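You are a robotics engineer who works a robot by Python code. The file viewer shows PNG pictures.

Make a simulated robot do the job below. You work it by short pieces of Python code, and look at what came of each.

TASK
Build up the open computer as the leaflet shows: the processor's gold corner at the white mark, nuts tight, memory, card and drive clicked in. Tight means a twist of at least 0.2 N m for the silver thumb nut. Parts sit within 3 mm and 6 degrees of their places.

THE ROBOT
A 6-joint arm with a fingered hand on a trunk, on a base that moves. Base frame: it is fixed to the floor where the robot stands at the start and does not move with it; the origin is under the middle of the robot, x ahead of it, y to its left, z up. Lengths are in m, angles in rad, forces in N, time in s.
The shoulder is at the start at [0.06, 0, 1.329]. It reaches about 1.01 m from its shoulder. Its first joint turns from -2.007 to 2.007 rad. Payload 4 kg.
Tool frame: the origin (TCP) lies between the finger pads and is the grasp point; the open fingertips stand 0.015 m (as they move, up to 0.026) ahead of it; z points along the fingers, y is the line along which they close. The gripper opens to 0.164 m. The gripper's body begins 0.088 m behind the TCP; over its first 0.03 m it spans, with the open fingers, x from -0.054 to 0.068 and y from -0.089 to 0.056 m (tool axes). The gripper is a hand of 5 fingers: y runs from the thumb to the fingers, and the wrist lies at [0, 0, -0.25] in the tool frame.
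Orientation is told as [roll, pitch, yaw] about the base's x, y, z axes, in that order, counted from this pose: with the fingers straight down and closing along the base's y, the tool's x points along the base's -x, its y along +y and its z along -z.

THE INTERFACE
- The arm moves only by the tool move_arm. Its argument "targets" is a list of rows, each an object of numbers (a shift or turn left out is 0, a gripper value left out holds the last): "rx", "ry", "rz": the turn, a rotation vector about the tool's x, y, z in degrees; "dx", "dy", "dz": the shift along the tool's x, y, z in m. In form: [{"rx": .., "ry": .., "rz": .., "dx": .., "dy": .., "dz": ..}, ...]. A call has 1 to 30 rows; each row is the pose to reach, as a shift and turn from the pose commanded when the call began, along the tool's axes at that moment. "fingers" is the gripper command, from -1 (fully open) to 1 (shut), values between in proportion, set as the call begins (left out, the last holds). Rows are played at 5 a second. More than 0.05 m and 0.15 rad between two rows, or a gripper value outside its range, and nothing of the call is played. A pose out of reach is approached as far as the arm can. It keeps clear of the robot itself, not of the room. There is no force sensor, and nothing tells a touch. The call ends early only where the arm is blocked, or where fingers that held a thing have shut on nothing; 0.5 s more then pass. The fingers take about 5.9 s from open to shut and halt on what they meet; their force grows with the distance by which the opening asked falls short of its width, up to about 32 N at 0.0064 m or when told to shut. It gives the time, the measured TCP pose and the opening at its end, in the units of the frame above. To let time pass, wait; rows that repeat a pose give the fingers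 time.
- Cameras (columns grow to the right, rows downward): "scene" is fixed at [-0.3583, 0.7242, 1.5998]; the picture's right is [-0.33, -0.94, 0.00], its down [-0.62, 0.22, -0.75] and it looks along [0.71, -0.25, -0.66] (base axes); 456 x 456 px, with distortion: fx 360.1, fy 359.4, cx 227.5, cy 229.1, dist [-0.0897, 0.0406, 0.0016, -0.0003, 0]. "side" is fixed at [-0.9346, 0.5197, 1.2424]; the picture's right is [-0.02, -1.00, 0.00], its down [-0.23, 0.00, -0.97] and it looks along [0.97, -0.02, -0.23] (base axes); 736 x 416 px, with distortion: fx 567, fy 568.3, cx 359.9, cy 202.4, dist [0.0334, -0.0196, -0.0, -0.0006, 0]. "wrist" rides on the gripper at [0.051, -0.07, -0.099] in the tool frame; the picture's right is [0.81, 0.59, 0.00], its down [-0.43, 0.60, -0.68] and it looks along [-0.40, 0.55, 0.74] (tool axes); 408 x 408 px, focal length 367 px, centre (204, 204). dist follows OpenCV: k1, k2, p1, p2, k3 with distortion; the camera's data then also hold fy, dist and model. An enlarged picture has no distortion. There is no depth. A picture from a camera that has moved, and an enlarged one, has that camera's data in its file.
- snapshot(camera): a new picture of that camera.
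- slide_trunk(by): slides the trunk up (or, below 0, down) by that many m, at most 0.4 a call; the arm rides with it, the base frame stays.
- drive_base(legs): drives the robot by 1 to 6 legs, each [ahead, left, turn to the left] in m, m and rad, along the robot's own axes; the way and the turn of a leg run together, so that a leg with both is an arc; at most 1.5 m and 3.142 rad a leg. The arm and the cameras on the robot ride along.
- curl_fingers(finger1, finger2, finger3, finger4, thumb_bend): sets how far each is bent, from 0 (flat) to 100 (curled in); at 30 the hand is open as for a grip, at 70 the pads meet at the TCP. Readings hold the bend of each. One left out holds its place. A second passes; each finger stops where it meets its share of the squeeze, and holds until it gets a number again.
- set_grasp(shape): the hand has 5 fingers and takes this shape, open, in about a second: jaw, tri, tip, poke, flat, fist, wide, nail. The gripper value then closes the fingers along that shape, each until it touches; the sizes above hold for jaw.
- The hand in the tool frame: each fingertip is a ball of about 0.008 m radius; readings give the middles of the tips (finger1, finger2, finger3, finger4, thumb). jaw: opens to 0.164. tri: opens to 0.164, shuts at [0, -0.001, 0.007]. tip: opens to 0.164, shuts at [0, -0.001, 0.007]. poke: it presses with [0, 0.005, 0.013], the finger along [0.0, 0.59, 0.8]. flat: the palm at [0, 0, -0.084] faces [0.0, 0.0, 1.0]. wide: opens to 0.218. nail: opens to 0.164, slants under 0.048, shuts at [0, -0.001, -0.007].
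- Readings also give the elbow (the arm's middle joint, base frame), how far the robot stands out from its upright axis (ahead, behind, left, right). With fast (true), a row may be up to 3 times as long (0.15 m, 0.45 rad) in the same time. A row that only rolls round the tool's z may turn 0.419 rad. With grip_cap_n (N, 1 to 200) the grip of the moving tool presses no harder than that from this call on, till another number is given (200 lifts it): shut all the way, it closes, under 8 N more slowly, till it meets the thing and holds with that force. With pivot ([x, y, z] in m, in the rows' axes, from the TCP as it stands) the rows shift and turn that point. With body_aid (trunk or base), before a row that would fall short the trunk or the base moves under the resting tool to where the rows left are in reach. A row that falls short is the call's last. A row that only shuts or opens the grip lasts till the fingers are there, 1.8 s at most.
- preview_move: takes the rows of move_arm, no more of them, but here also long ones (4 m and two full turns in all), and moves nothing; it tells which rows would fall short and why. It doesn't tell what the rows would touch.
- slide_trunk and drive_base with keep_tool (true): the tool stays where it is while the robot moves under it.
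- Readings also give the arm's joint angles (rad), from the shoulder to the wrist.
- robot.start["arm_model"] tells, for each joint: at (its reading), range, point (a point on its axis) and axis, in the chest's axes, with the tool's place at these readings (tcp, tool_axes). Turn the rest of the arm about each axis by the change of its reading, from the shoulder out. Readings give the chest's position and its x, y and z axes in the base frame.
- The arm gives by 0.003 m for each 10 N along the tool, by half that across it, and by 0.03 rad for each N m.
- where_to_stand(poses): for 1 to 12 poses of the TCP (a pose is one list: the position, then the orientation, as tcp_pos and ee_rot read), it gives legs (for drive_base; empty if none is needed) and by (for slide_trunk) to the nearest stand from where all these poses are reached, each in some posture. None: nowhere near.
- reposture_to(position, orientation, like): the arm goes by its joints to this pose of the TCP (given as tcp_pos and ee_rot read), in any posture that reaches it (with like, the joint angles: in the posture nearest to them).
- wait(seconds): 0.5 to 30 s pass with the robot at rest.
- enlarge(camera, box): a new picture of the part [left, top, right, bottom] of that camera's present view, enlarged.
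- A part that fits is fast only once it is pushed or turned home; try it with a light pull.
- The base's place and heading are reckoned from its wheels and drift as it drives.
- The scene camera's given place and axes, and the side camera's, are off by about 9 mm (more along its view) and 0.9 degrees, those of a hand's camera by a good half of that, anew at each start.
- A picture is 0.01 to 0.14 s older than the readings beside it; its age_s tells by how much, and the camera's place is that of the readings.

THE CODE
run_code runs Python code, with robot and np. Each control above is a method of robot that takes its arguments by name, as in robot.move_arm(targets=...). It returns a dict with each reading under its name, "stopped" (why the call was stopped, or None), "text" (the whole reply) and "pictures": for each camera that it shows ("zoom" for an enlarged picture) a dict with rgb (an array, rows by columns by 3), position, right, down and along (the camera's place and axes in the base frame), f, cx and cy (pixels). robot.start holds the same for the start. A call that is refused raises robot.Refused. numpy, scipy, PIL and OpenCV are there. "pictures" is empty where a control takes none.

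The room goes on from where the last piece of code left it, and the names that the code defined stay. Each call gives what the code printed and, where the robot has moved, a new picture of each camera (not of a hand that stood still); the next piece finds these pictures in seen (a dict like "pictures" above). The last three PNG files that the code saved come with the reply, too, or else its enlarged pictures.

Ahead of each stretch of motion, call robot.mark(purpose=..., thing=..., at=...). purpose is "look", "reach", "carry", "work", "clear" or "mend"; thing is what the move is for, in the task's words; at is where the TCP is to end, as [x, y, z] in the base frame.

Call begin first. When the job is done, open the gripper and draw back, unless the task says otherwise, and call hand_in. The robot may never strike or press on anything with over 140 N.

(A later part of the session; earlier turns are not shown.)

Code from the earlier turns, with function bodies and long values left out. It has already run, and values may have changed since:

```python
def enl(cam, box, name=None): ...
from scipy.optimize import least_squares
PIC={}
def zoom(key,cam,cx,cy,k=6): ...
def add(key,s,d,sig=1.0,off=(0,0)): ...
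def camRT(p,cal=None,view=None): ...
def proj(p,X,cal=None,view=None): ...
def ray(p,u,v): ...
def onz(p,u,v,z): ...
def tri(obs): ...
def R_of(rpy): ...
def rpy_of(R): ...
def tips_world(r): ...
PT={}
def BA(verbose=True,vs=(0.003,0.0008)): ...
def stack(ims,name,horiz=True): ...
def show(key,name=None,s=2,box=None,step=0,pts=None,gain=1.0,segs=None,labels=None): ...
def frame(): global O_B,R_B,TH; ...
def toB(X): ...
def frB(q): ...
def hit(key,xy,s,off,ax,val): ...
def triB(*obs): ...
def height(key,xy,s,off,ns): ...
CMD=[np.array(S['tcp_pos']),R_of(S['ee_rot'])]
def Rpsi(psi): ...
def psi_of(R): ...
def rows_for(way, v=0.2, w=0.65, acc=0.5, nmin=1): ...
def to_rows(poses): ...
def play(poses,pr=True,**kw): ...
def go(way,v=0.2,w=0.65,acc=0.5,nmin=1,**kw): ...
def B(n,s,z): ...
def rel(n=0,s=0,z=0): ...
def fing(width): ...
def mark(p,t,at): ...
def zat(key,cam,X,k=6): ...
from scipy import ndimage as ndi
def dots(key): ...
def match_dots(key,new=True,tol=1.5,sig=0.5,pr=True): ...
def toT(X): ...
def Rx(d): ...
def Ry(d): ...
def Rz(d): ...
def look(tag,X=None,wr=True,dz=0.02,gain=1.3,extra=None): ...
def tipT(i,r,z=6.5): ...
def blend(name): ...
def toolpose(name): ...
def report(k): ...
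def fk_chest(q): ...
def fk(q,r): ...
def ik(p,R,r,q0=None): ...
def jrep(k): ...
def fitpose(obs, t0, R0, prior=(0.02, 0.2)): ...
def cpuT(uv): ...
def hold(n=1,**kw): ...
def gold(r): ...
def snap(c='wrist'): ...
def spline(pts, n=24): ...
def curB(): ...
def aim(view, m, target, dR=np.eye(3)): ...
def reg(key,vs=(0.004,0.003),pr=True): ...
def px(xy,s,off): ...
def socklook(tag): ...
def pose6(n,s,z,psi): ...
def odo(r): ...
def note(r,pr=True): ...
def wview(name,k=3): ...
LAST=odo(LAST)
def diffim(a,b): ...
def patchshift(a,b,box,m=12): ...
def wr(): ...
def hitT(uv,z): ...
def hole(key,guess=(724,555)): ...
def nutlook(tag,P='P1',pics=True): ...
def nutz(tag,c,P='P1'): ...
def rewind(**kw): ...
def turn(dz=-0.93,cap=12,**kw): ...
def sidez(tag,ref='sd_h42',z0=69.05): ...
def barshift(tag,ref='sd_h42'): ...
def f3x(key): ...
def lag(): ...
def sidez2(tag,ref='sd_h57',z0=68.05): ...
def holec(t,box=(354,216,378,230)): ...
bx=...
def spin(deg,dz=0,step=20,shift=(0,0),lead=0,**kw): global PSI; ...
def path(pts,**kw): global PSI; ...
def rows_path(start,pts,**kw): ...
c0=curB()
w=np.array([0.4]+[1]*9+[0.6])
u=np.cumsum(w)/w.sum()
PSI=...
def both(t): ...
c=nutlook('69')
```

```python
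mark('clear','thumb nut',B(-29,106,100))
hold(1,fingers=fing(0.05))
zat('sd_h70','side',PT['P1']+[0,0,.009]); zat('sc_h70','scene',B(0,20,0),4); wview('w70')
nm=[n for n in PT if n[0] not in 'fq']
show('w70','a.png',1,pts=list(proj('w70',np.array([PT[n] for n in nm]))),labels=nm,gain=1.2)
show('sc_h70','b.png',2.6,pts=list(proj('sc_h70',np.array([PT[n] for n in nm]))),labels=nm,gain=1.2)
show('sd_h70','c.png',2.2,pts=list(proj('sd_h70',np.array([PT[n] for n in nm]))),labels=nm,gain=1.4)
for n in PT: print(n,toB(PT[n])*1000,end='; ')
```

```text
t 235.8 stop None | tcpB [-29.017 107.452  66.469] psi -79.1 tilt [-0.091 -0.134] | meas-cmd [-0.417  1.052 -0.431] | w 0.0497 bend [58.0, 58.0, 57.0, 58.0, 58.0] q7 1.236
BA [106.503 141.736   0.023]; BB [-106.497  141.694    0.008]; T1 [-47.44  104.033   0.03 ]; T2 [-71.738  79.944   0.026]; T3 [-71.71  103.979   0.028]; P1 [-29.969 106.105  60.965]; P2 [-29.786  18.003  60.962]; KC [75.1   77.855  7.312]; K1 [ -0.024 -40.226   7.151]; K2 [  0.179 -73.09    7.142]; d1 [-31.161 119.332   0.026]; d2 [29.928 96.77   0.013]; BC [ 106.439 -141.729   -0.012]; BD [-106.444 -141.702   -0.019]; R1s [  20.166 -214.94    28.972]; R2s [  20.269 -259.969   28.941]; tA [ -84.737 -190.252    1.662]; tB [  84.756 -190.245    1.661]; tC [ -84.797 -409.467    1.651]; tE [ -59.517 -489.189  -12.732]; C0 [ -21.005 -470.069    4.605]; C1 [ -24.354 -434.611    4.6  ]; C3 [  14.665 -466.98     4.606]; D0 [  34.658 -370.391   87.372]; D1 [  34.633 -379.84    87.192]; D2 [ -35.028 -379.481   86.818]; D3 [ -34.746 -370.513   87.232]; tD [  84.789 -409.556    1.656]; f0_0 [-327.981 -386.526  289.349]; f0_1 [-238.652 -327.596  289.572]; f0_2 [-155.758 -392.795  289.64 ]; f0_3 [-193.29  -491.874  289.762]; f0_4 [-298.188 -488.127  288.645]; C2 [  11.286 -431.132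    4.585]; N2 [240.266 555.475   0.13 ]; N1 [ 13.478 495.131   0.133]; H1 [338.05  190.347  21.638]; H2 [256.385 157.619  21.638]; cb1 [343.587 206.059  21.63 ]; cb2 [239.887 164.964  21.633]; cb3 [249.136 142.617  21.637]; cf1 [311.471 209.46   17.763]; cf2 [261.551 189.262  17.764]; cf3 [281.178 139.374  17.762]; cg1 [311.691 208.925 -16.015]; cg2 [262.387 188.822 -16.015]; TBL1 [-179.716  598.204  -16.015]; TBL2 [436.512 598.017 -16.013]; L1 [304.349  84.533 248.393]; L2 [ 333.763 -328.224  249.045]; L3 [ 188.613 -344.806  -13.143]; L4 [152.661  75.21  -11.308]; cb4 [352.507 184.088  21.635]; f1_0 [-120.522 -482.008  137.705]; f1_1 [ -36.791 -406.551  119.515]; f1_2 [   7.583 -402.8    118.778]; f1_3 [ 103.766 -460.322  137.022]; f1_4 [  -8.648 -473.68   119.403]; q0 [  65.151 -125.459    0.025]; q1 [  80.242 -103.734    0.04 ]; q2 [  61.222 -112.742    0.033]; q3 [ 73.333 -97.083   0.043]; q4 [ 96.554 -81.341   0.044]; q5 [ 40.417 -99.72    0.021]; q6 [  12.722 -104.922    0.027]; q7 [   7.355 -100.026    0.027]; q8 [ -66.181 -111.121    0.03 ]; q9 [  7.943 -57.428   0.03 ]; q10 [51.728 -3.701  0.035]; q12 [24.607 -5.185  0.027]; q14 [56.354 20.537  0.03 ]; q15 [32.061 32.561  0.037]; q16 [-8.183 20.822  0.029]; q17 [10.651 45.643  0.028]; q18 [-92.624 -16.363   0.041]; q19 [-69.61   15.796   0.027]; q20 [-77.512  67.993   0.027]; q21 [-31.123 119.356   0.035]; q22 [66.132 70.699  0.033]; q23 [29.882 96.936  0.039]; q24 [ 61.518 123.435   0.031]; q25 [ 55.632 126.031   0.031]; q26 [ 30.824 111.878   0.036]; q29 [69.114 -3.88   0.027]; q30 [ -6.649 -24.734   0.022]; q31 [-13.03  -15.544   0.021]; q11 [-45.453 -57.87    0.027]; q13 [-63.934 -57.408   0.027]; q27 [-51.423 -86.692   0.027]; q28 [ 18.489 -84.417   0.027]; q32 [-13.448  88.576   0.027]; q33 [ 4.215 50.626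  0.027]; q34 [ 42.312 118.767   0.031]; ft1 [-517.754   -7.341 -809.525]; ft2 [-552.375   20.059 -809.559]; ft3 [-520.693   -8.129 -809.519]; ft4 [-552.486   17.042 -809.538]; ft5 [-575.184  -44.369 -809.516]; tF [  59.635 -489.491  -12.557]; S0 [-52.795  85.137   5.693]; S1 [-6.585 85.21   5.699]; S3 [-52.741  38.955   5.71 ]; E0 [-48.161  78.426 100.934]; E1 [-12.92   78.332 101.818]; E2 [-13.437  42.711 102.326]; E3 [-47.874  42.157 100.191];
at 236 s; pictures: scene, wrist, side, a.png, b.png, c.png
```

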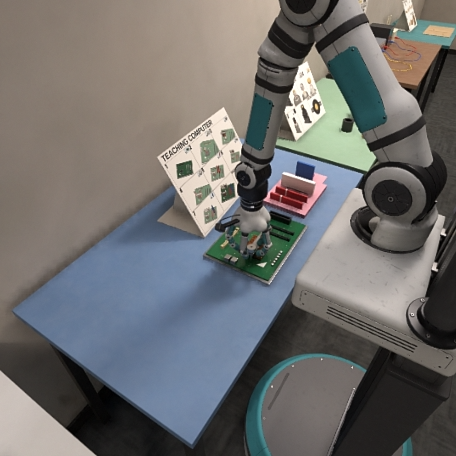

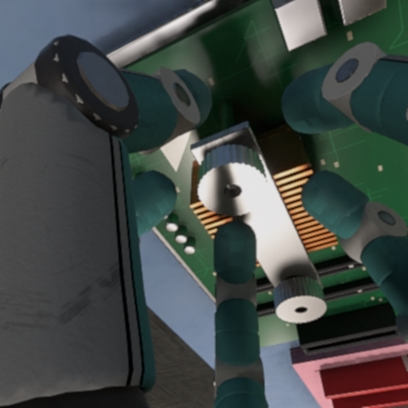

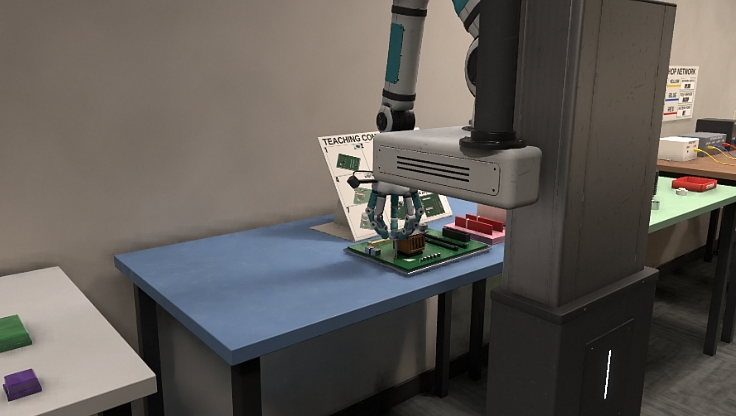

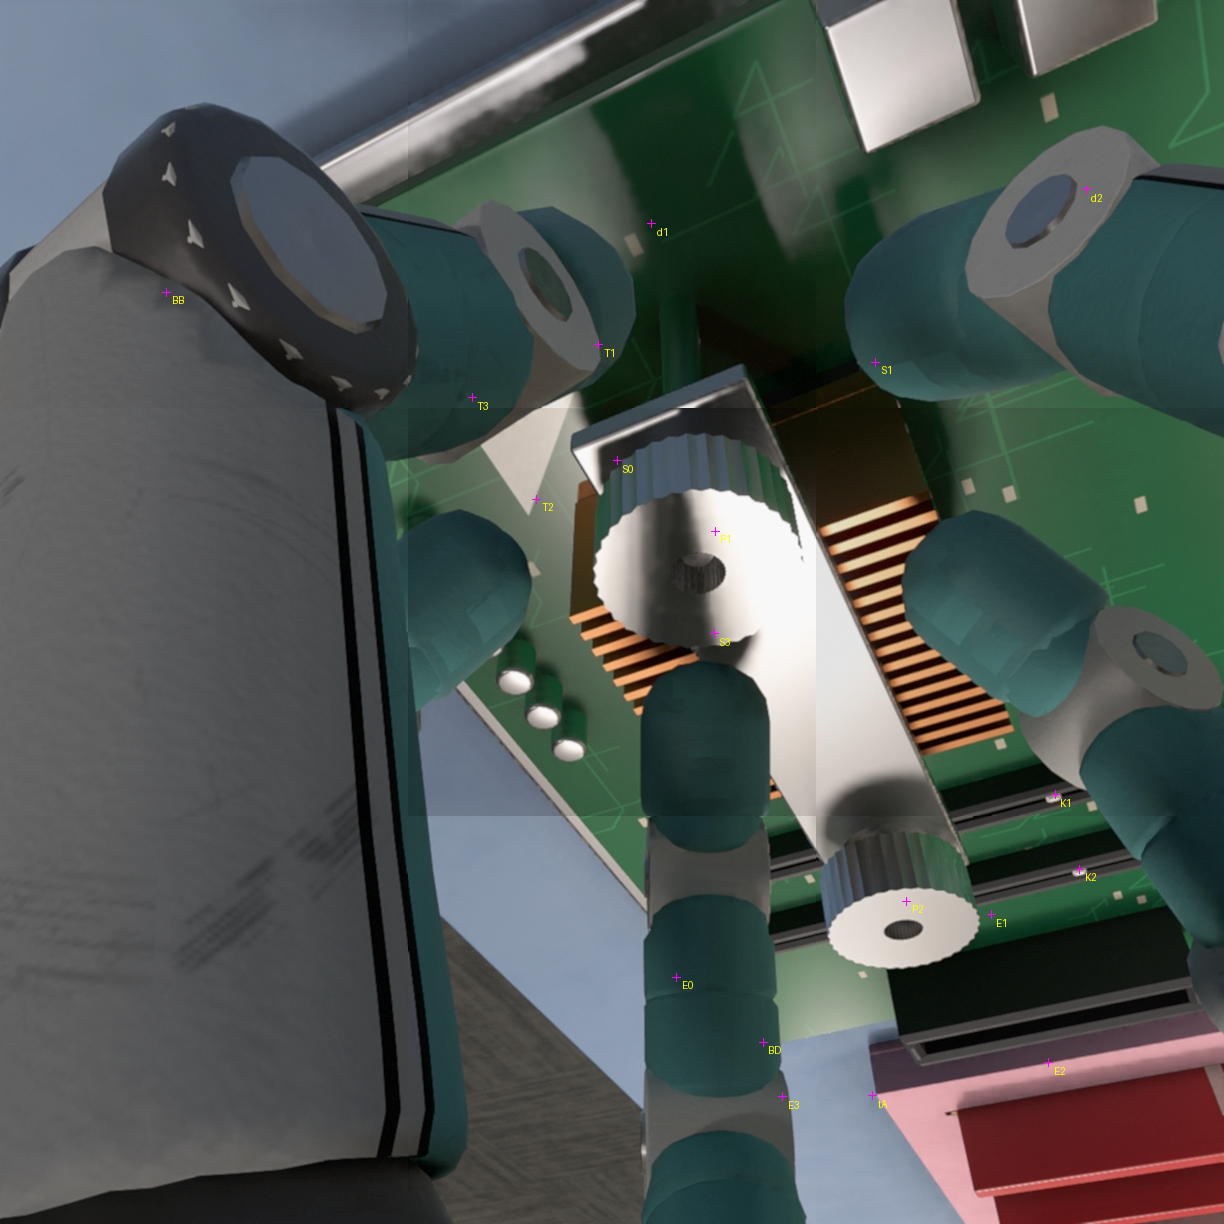

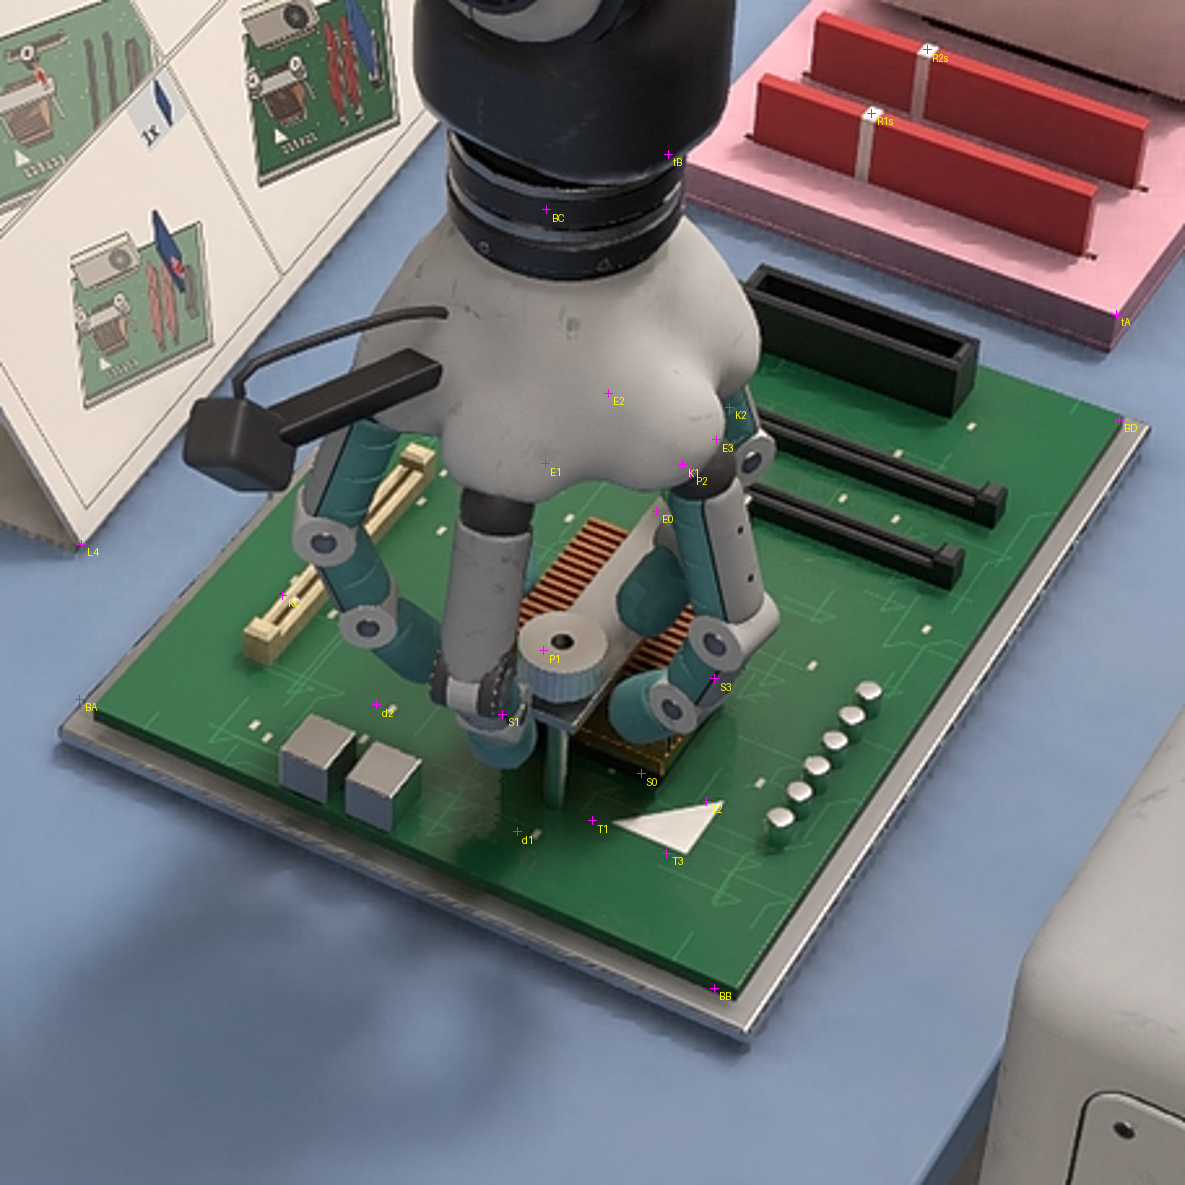

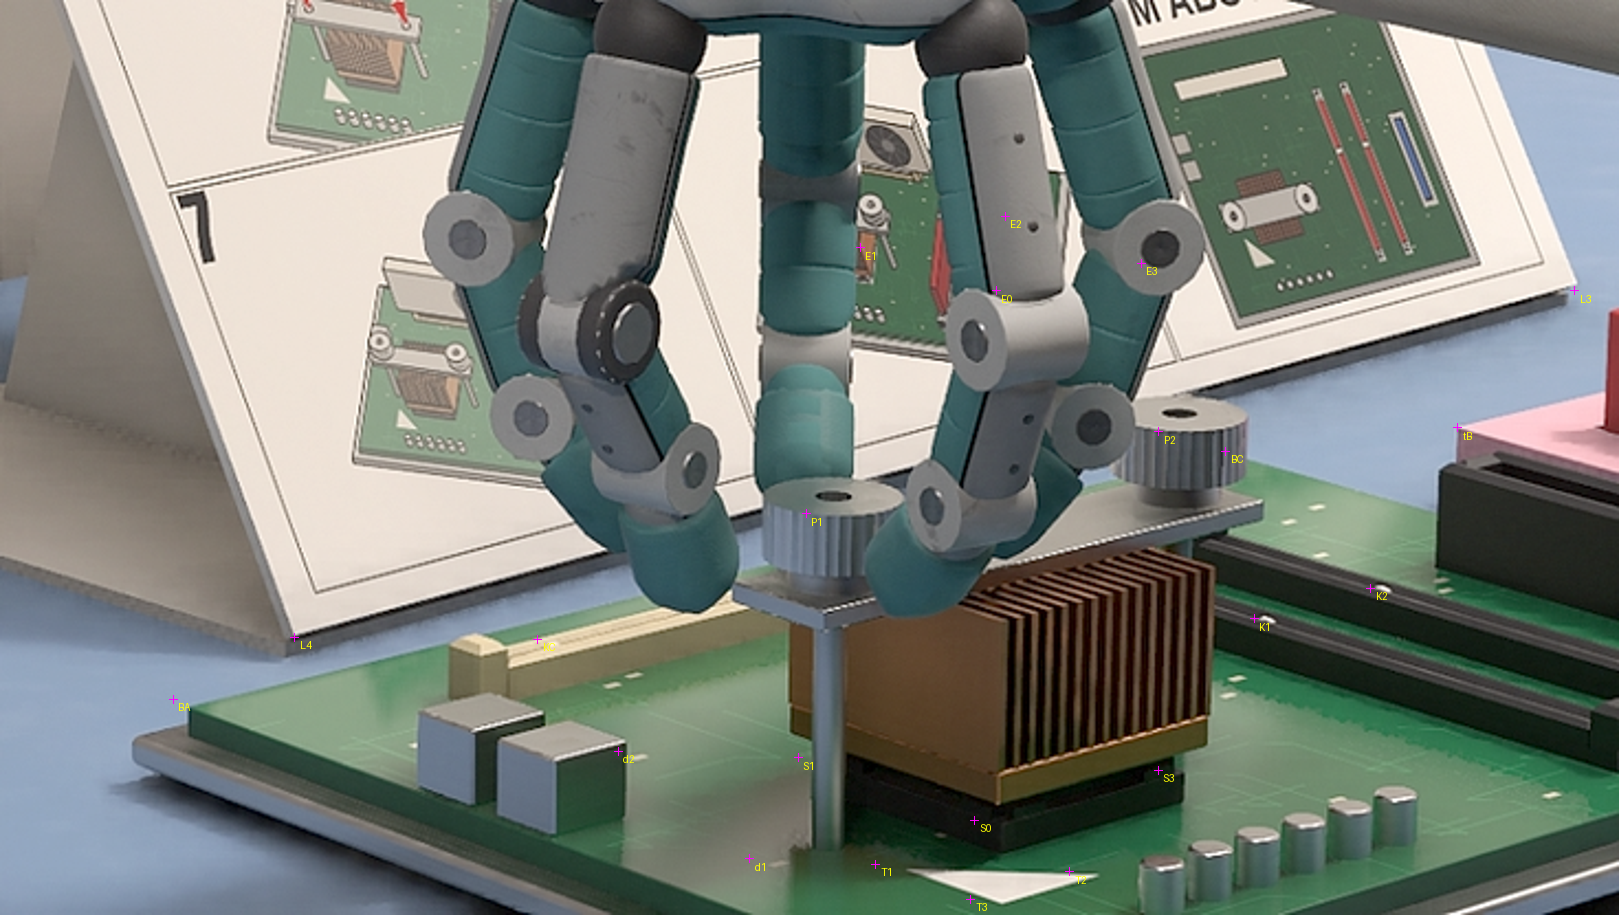

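```python
import re
BP=[n for n in PT if n[0]=='q' or n in ('BA','BB','BC','BD','T1','T2','T3','P1','P2','KC','K1','K2','d1','d2','S0','S1','S3')]
PT0={n:toB(PT[n])*1000 for n in PT}
BT=np.array([-3.7,0.8,1.3])   # board shift n,s (mm) and turn (deg) since the start
def Cm(p,bt=None):
    bt=BT if bt is None else bt; p=np.asarray(p,float); return p@Rz(bt[2]).T+[bt[0],bt[1],0]
def Cinv(p): return (np.asarray(p,float)-[BT[0],BT[1],0])@Rz(BT[2])
def W(p): return frB(np.asarray(p,float)/1000)
def C(n,s,z): return W(Cm([n,s,z]))
def blobs(key):
    a=PIC[key]['rgb'].astype(float); r=a[...,0]; bg=ndi.median_filter(r,15); gb=ndi.median_filter(a[...,1],15)
    d=np.clip(r-bg,0,None); m=(d>45)&(gb>bg+15); L,n=ndi.label(m); out=[]
    for i,sl in enumerate(ndi.find_objects(L)):
        ar=(L[sl]==i+1).sum()
        if 3<=ar<=40 and max(sl[0].stop-sl[0].start,sl[1].stop-sl[1].start)<10:
            mm=ndi.binary_dilation(L==i+1); cy,cx=ndi.center_of_mass(d*mm); out.append((cx+.5,cy+.5))
    return np.array(out)
def trackboard(tag,keys=None):
    global BT
    if keys is None:
        keys=[]
        for j,(n,s) in enumerate([(0,80),(0,-70)]):
            k='sc_tb%s_%d'%(tag,j); zat(k,'scene',C(n,s,0),5); keys.append(k)
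    Q=np.array([hit(k,uv,1,(0,0),2,0.03) for k in keys for uv in blobs(k)]); D=np.array([PT0[n] for n in BP if n[0]=='q'])
    for tol in (2.5,1.2,0.7):
        e=np.linalg.norm(Q[:,None]-Cm(D)[None],axis=2); i=np.where(e.min(1)<tol)[0]; j=e.argmin(1)[i]
        s=least_squares(lambda x:(Cm(D[j],x)-Q[i])[:,:2].ravel(),BT); BT=s.x
    print('board',BT,len(i),'of',len(Q),'rms %.2f'%np.sqrt((s.fun**2).mean()))
    for n in BP: PT[n]=W(Cm(PT0[n]))
keep=BT.copy(); BT=np.zeros(3); trackboard('0',['sc_b1','sc_b2']); BT=keep
trackboard('70')
nm=[n for n in BP]
show('sd_h70','c.png',2.2,pts=list(proj('sd_h70',np.array([PT[n] for n in nm]))),labels=nm,gain=1.4)
for P in ('P1','P2'):
    u=proj('sd_h70',PT[P]+[0,0,.004]); b=[int(u[0])-12,int(u[1])-7,int(u[0])+12,int(u[1])+7]
    v=np.mean(holec('70',b))+1.0; print(P,u,v,height('sd_h70',(u[0],v),1,(0,0),toB(PT[P])*1000))
for t,P in (('66','P1'),('67','P1'),('68','P1'),('49','P1'),('48','P1'),('65','P2'),('64','P2'),('63','P2'),('60','P2')):
    X=W(PT0[P]); u=proj('sd_h'+t,X+[0,0,.004]); b=[int(u[0])-12,int(u[1])-7,int(u[0])+12,int(u[1])+7]
    v=np.mean(holec(t,b))+1.0; print(t,P,height('sd_h'+t,(u[0],v),1,(0,0),PT0[P]))
```

```text
board [-0.016 -0.001 -0.024] 45 of 86 rms 0.05
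board [-2.861 -1.415  1.08 ] 31 of 126 rms 0.11
P1 [379.181 225.61 ] 225.7139477692864 [-34.826 104.106  64.923]
P2 [536.293 187.698] 187.99357643980528 [-32.984  16.021  64.838]
66 P1 [-29.967 106.107  65.113]
67 P1 [-29.968 106.106  65.013]
68 P1 [-29.972 106.102  64.718]
49 P1 [-29.973 106.101  64.639]
48 P1 [-29.968 106.106  65.025]
65 P2 [-29.79   17.999  64.772]
64 P2 [-29.796  17.994  64.49 ]
63 P2 [-29.794  17.995  64.567]
60 P2 [-29.782  18.007  65.161]
at 236 s; pictures: c.png
```

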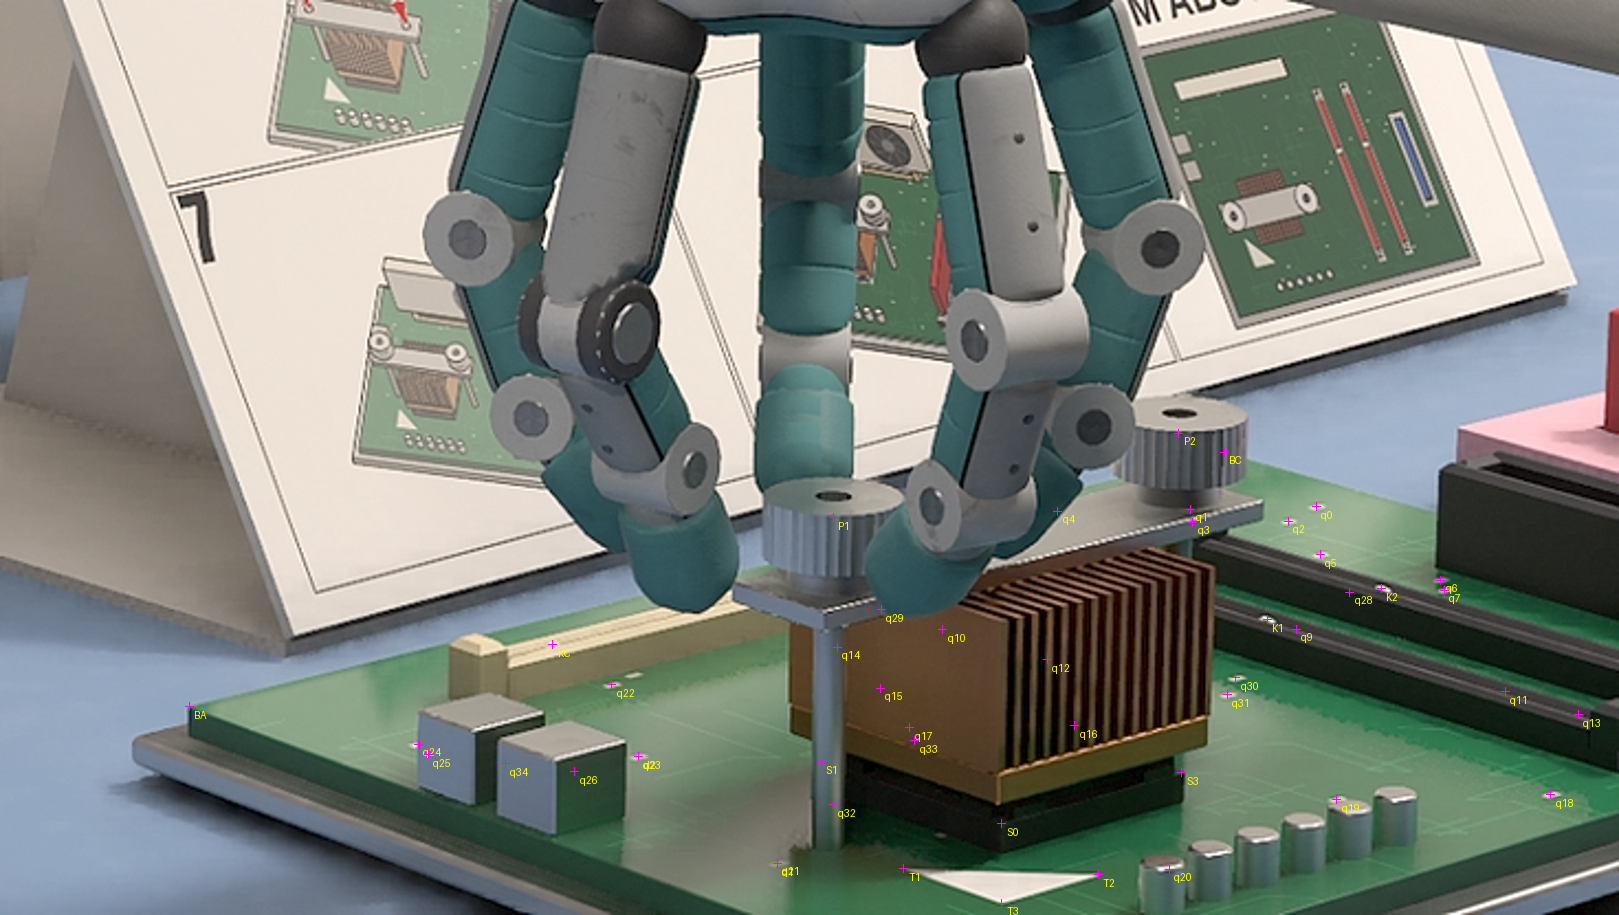

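```python
zat('sc_m','scene',B(0,-250,20),6); zat('sd_m','side',B(0,-190,20),6)
show('sc_m','a.png',3,gain=1.3); show('sd_m','b.png',2.5,gain=1.5); show('sd_t','c.png',2.5,gain=1.5)
```

```text
at 236 s; pictures: a.png, b.png, c.png
```

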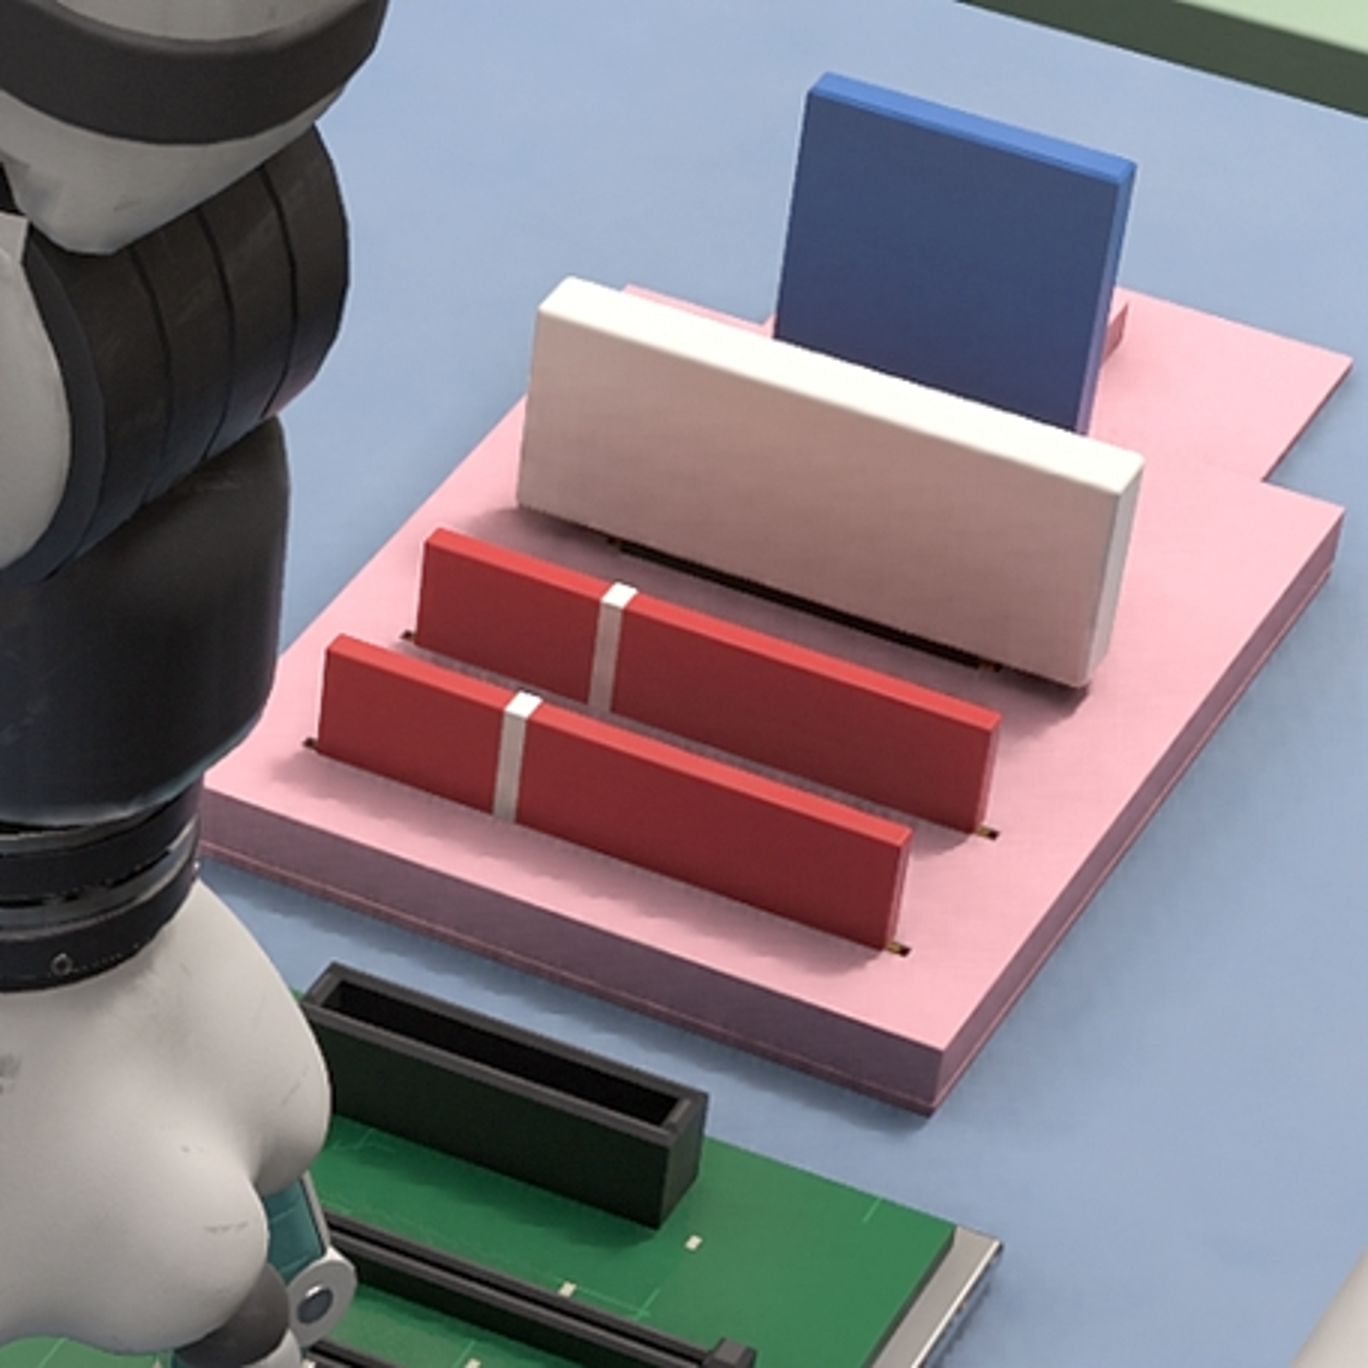

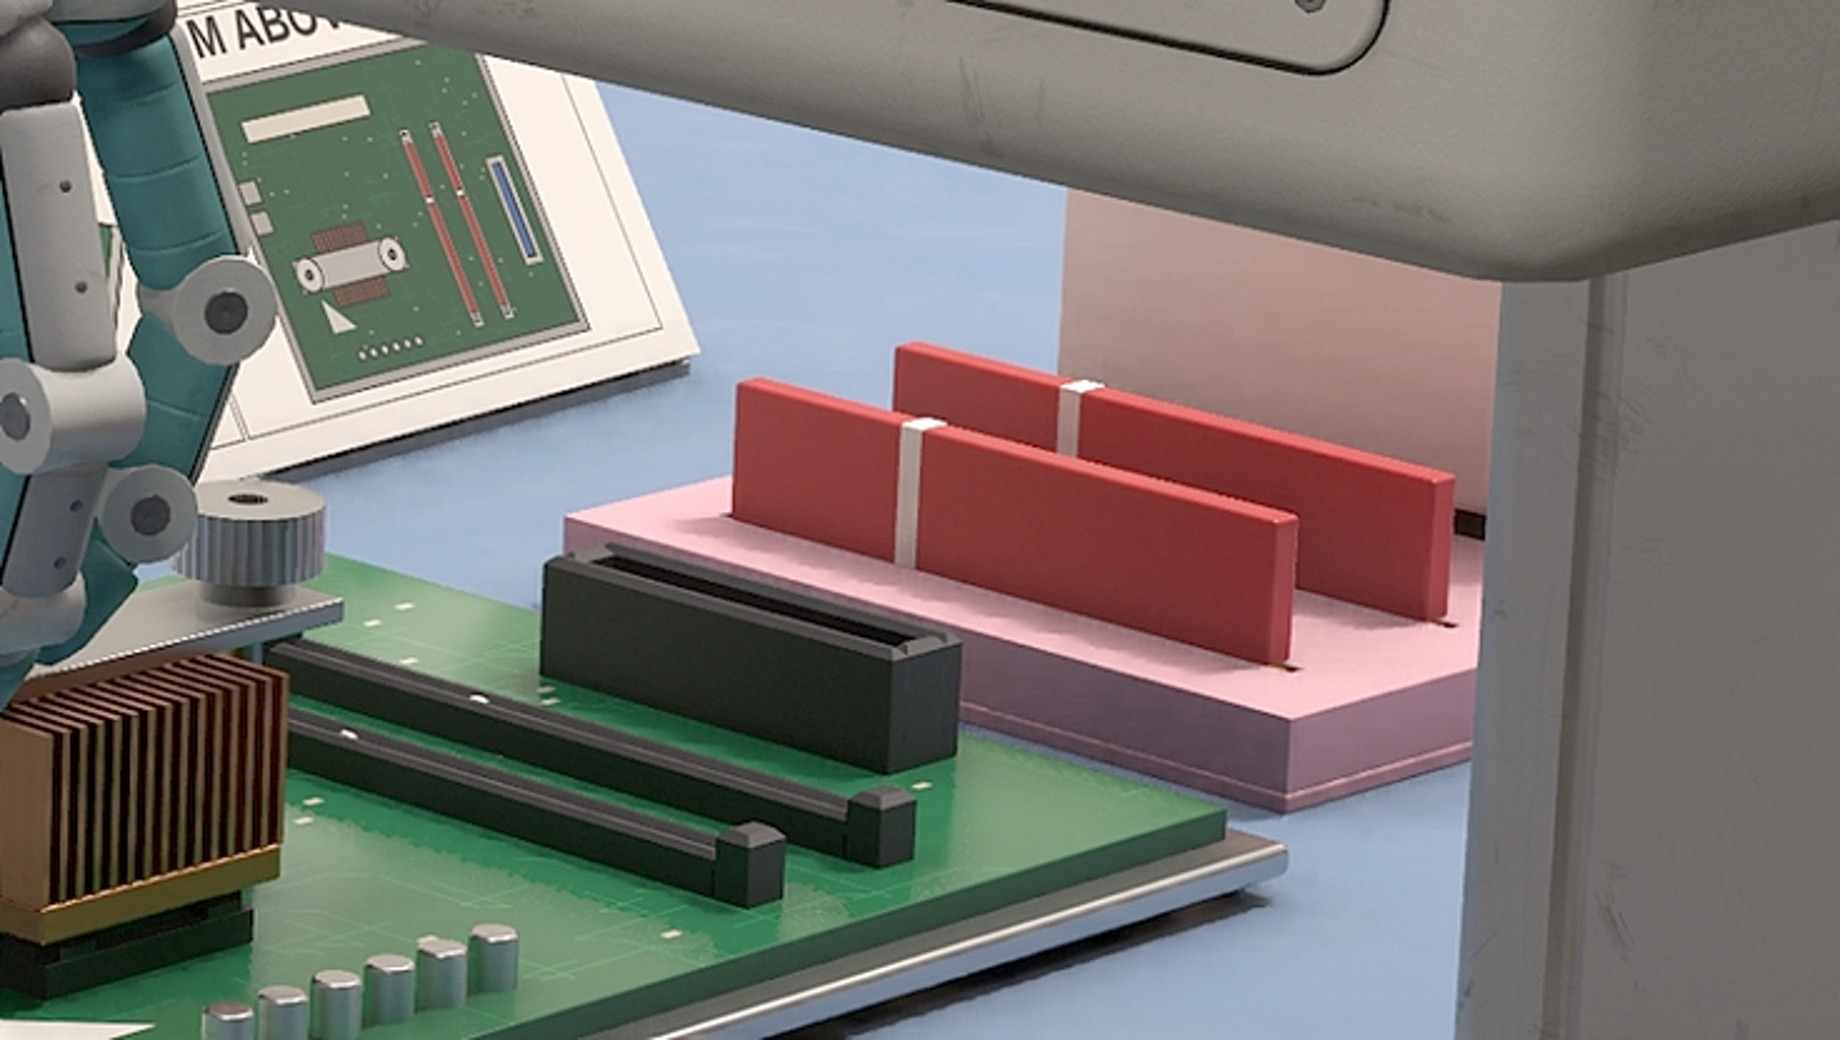

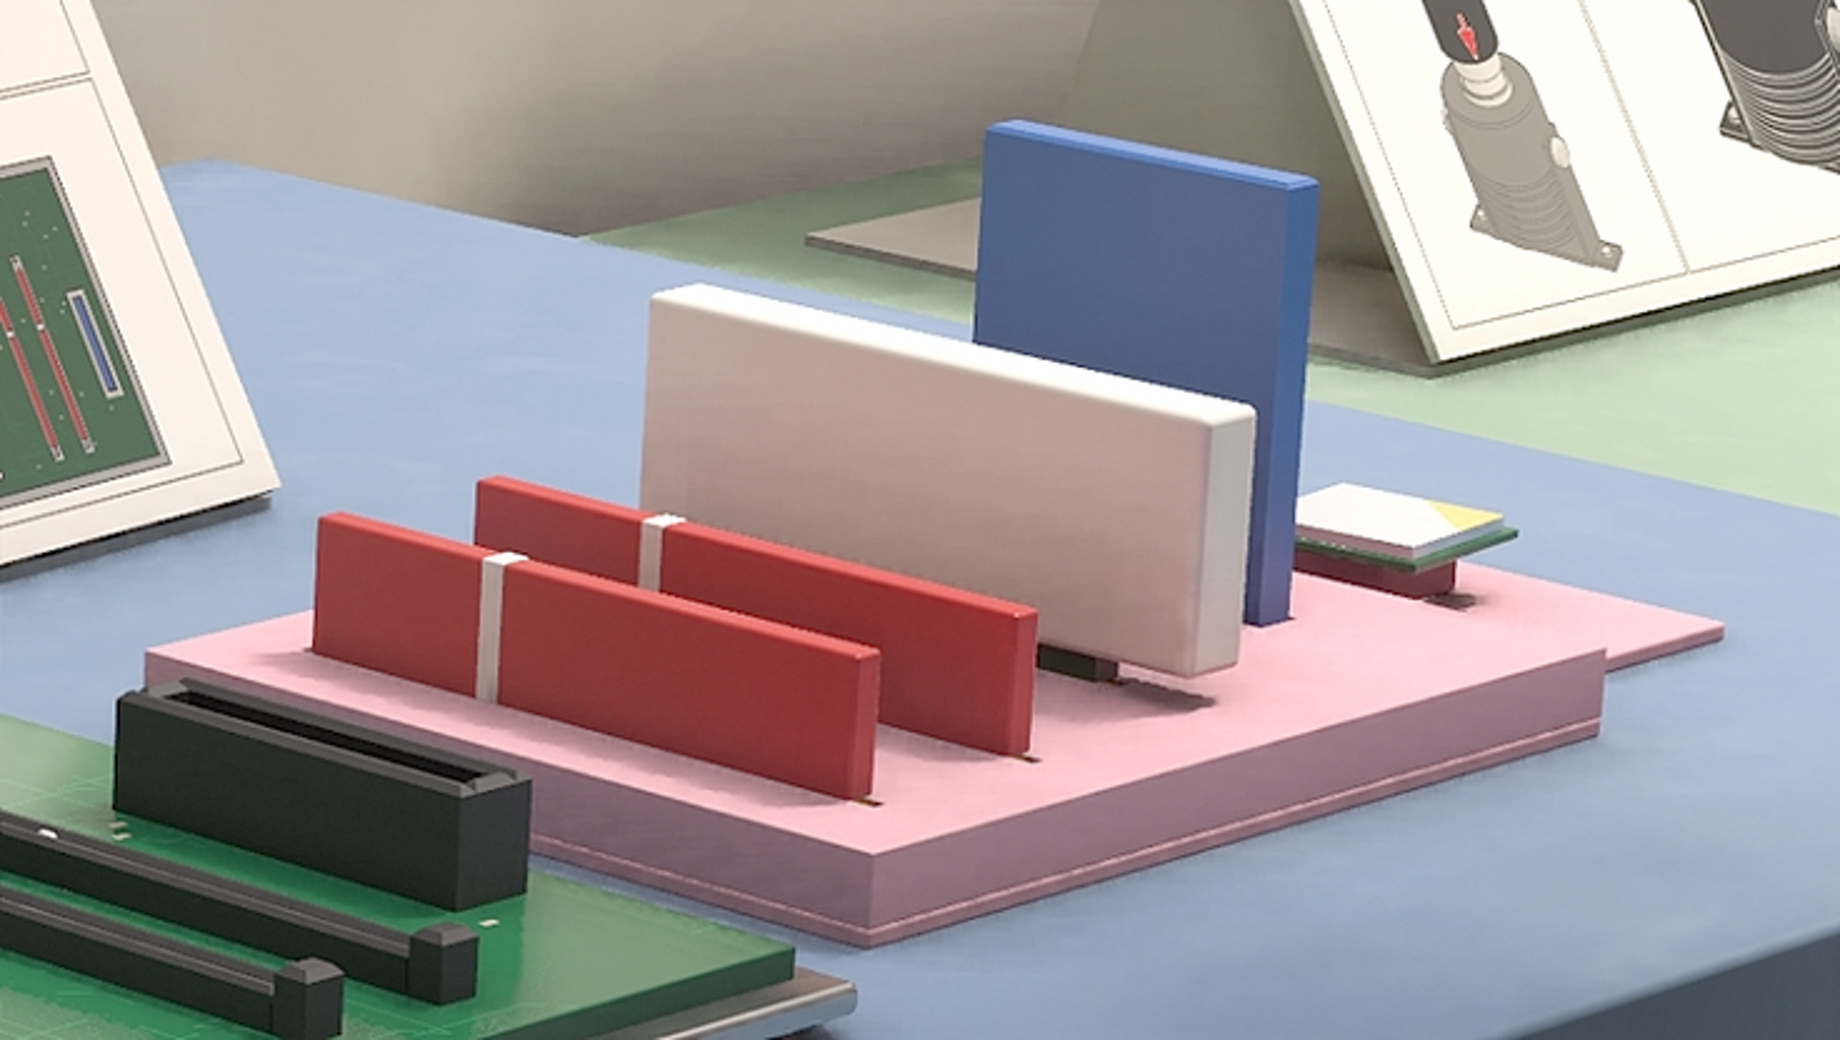

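```python
def T2(a,b,ka='sc_m',kb='sd_m'): return triB((ka,a,3,(0,0)),(kb,b,2.5,(0,0)))
print('stick1 top +n +s',T2((327,649),(737,384)),'-n +s',T2((897,845),(1278,522)),'-n -s',T2((911,828),(1299,516)),'+n -s',T2((340,633),(757,378)))
print('stick1 bot -n +s',T2((883,950),(1270,664)))
print('stick2 top +n +s',T2((427,542),(895,348)),'-n +s',T2((988,731),(1437,483)),'-n -s',T2((1001,714),(1456,477)))
print('stripe',T2((524,705),(925,423)),T2((620,595),(1082,385)))
for xy in ((304,743),(911,951),(401,636),(999,834),(902,950),(990,833)): print('tray slot end',hit('sc_m',xy,3,(0,0),2,1.66))
print('card top +n +s',T2((540,306),(650,297),kb='sd_t'),'+n -s',T2((570,277),(697,284),kb='sd_t'),'-n +s',T2((1118,492),(1211,423),kb='sd_t'),'-n -s',T2((1144,457),(1256,406),kb='sd_t'),'bot -n +s',T2((1085,690),(1195,679),kb='sd_t'))
print('drive socket',Cinv(T2((659,1227),(887,773))),Cinv(T2((668,1146),(891,661))),Cinv(T2((709,1097),(961,641))),Cinv(T2((301,1003),(544,566))))
for xy in ((887,773),(957,753),(540,674)): print('socket foot',Cinv(hit('sd_m',xy,2.5,(0,0),2,0)))
for xy in ((750,908),(782,899),(714,896),(881,868),(913,859),(845,857)): print('block foot',Cinv(hit('sd_m',xy,2.5,(0,0),2,0)))
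show('sc_b1','a.png',3,gain=1.7); show('sc_b2','b.png',3,gain=1.7); show('sd_b2','c.png',2.5,gain=1.7)
```

```text
stick1 top +n +s [  62.311 -211.451   28.635] -n +s [ -62.127 -212.359   28.337] -n -s [ -62.287 -218.309   28.579] +n -s [  62.505 -217.394   28.871]
stick1 bot -n +s [ -62.785 -211.948    2.661]
stick2 top +n +s [  62.059 -256.185   28.721] -n +s [ -62.402 -257.271   28.032] -n -s [ -62.394 -263.195   28.331]
stripe [  19.508 -214.273   29.382] [  19.454 -258.984   29.544]
tray slot end [  66.695 -214.346    1.66 ]
tray slot end [ -67.209 -215.785    1.66 ]
tray slot end [  66.75  -259.098    1.66 ]
tray slot end [ -67.086 -260.908    1.66 ]
tray slot end [ -65.568 -215.143    1.66 ]
tray slot end [ -65.408 -260.26     1.66 ]
card top +n +s [  64.252 -307.916   57.269] +n -s [  63.198 -320.411   58.177] -n +s [ -64.701 -307.907   56.833] -n -s [ -64.985 -320.829   58.083] bot -n +s [ -65.914 -306.632    9.042]
drive socket [ -59.206 -110.627    0.819] [ -58.715 -110.753   20.456] [ -59.811 -127.599   21.014] [  19.205 -112.37    20.638]
socket foot [ -57.622 -112.299    0.   ]
socket foot [ -57.717 -130.793    0.   ]
socket foot [  20.123 -111.577    0.   ]
block foot [-91.595 -36.734  -0.   ]
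block foot [-91.802 -44.407  -0.   ]
block foot [-83.725 -37.083   0.   ]
block foot [-91.354 -69.813   0.   ]
block foot [-91.564 -77.718   0.   ]
block foot [-83.715 -69.891  -0.   ]
at 236 s; pictures: a.png, b.png, c.png
```

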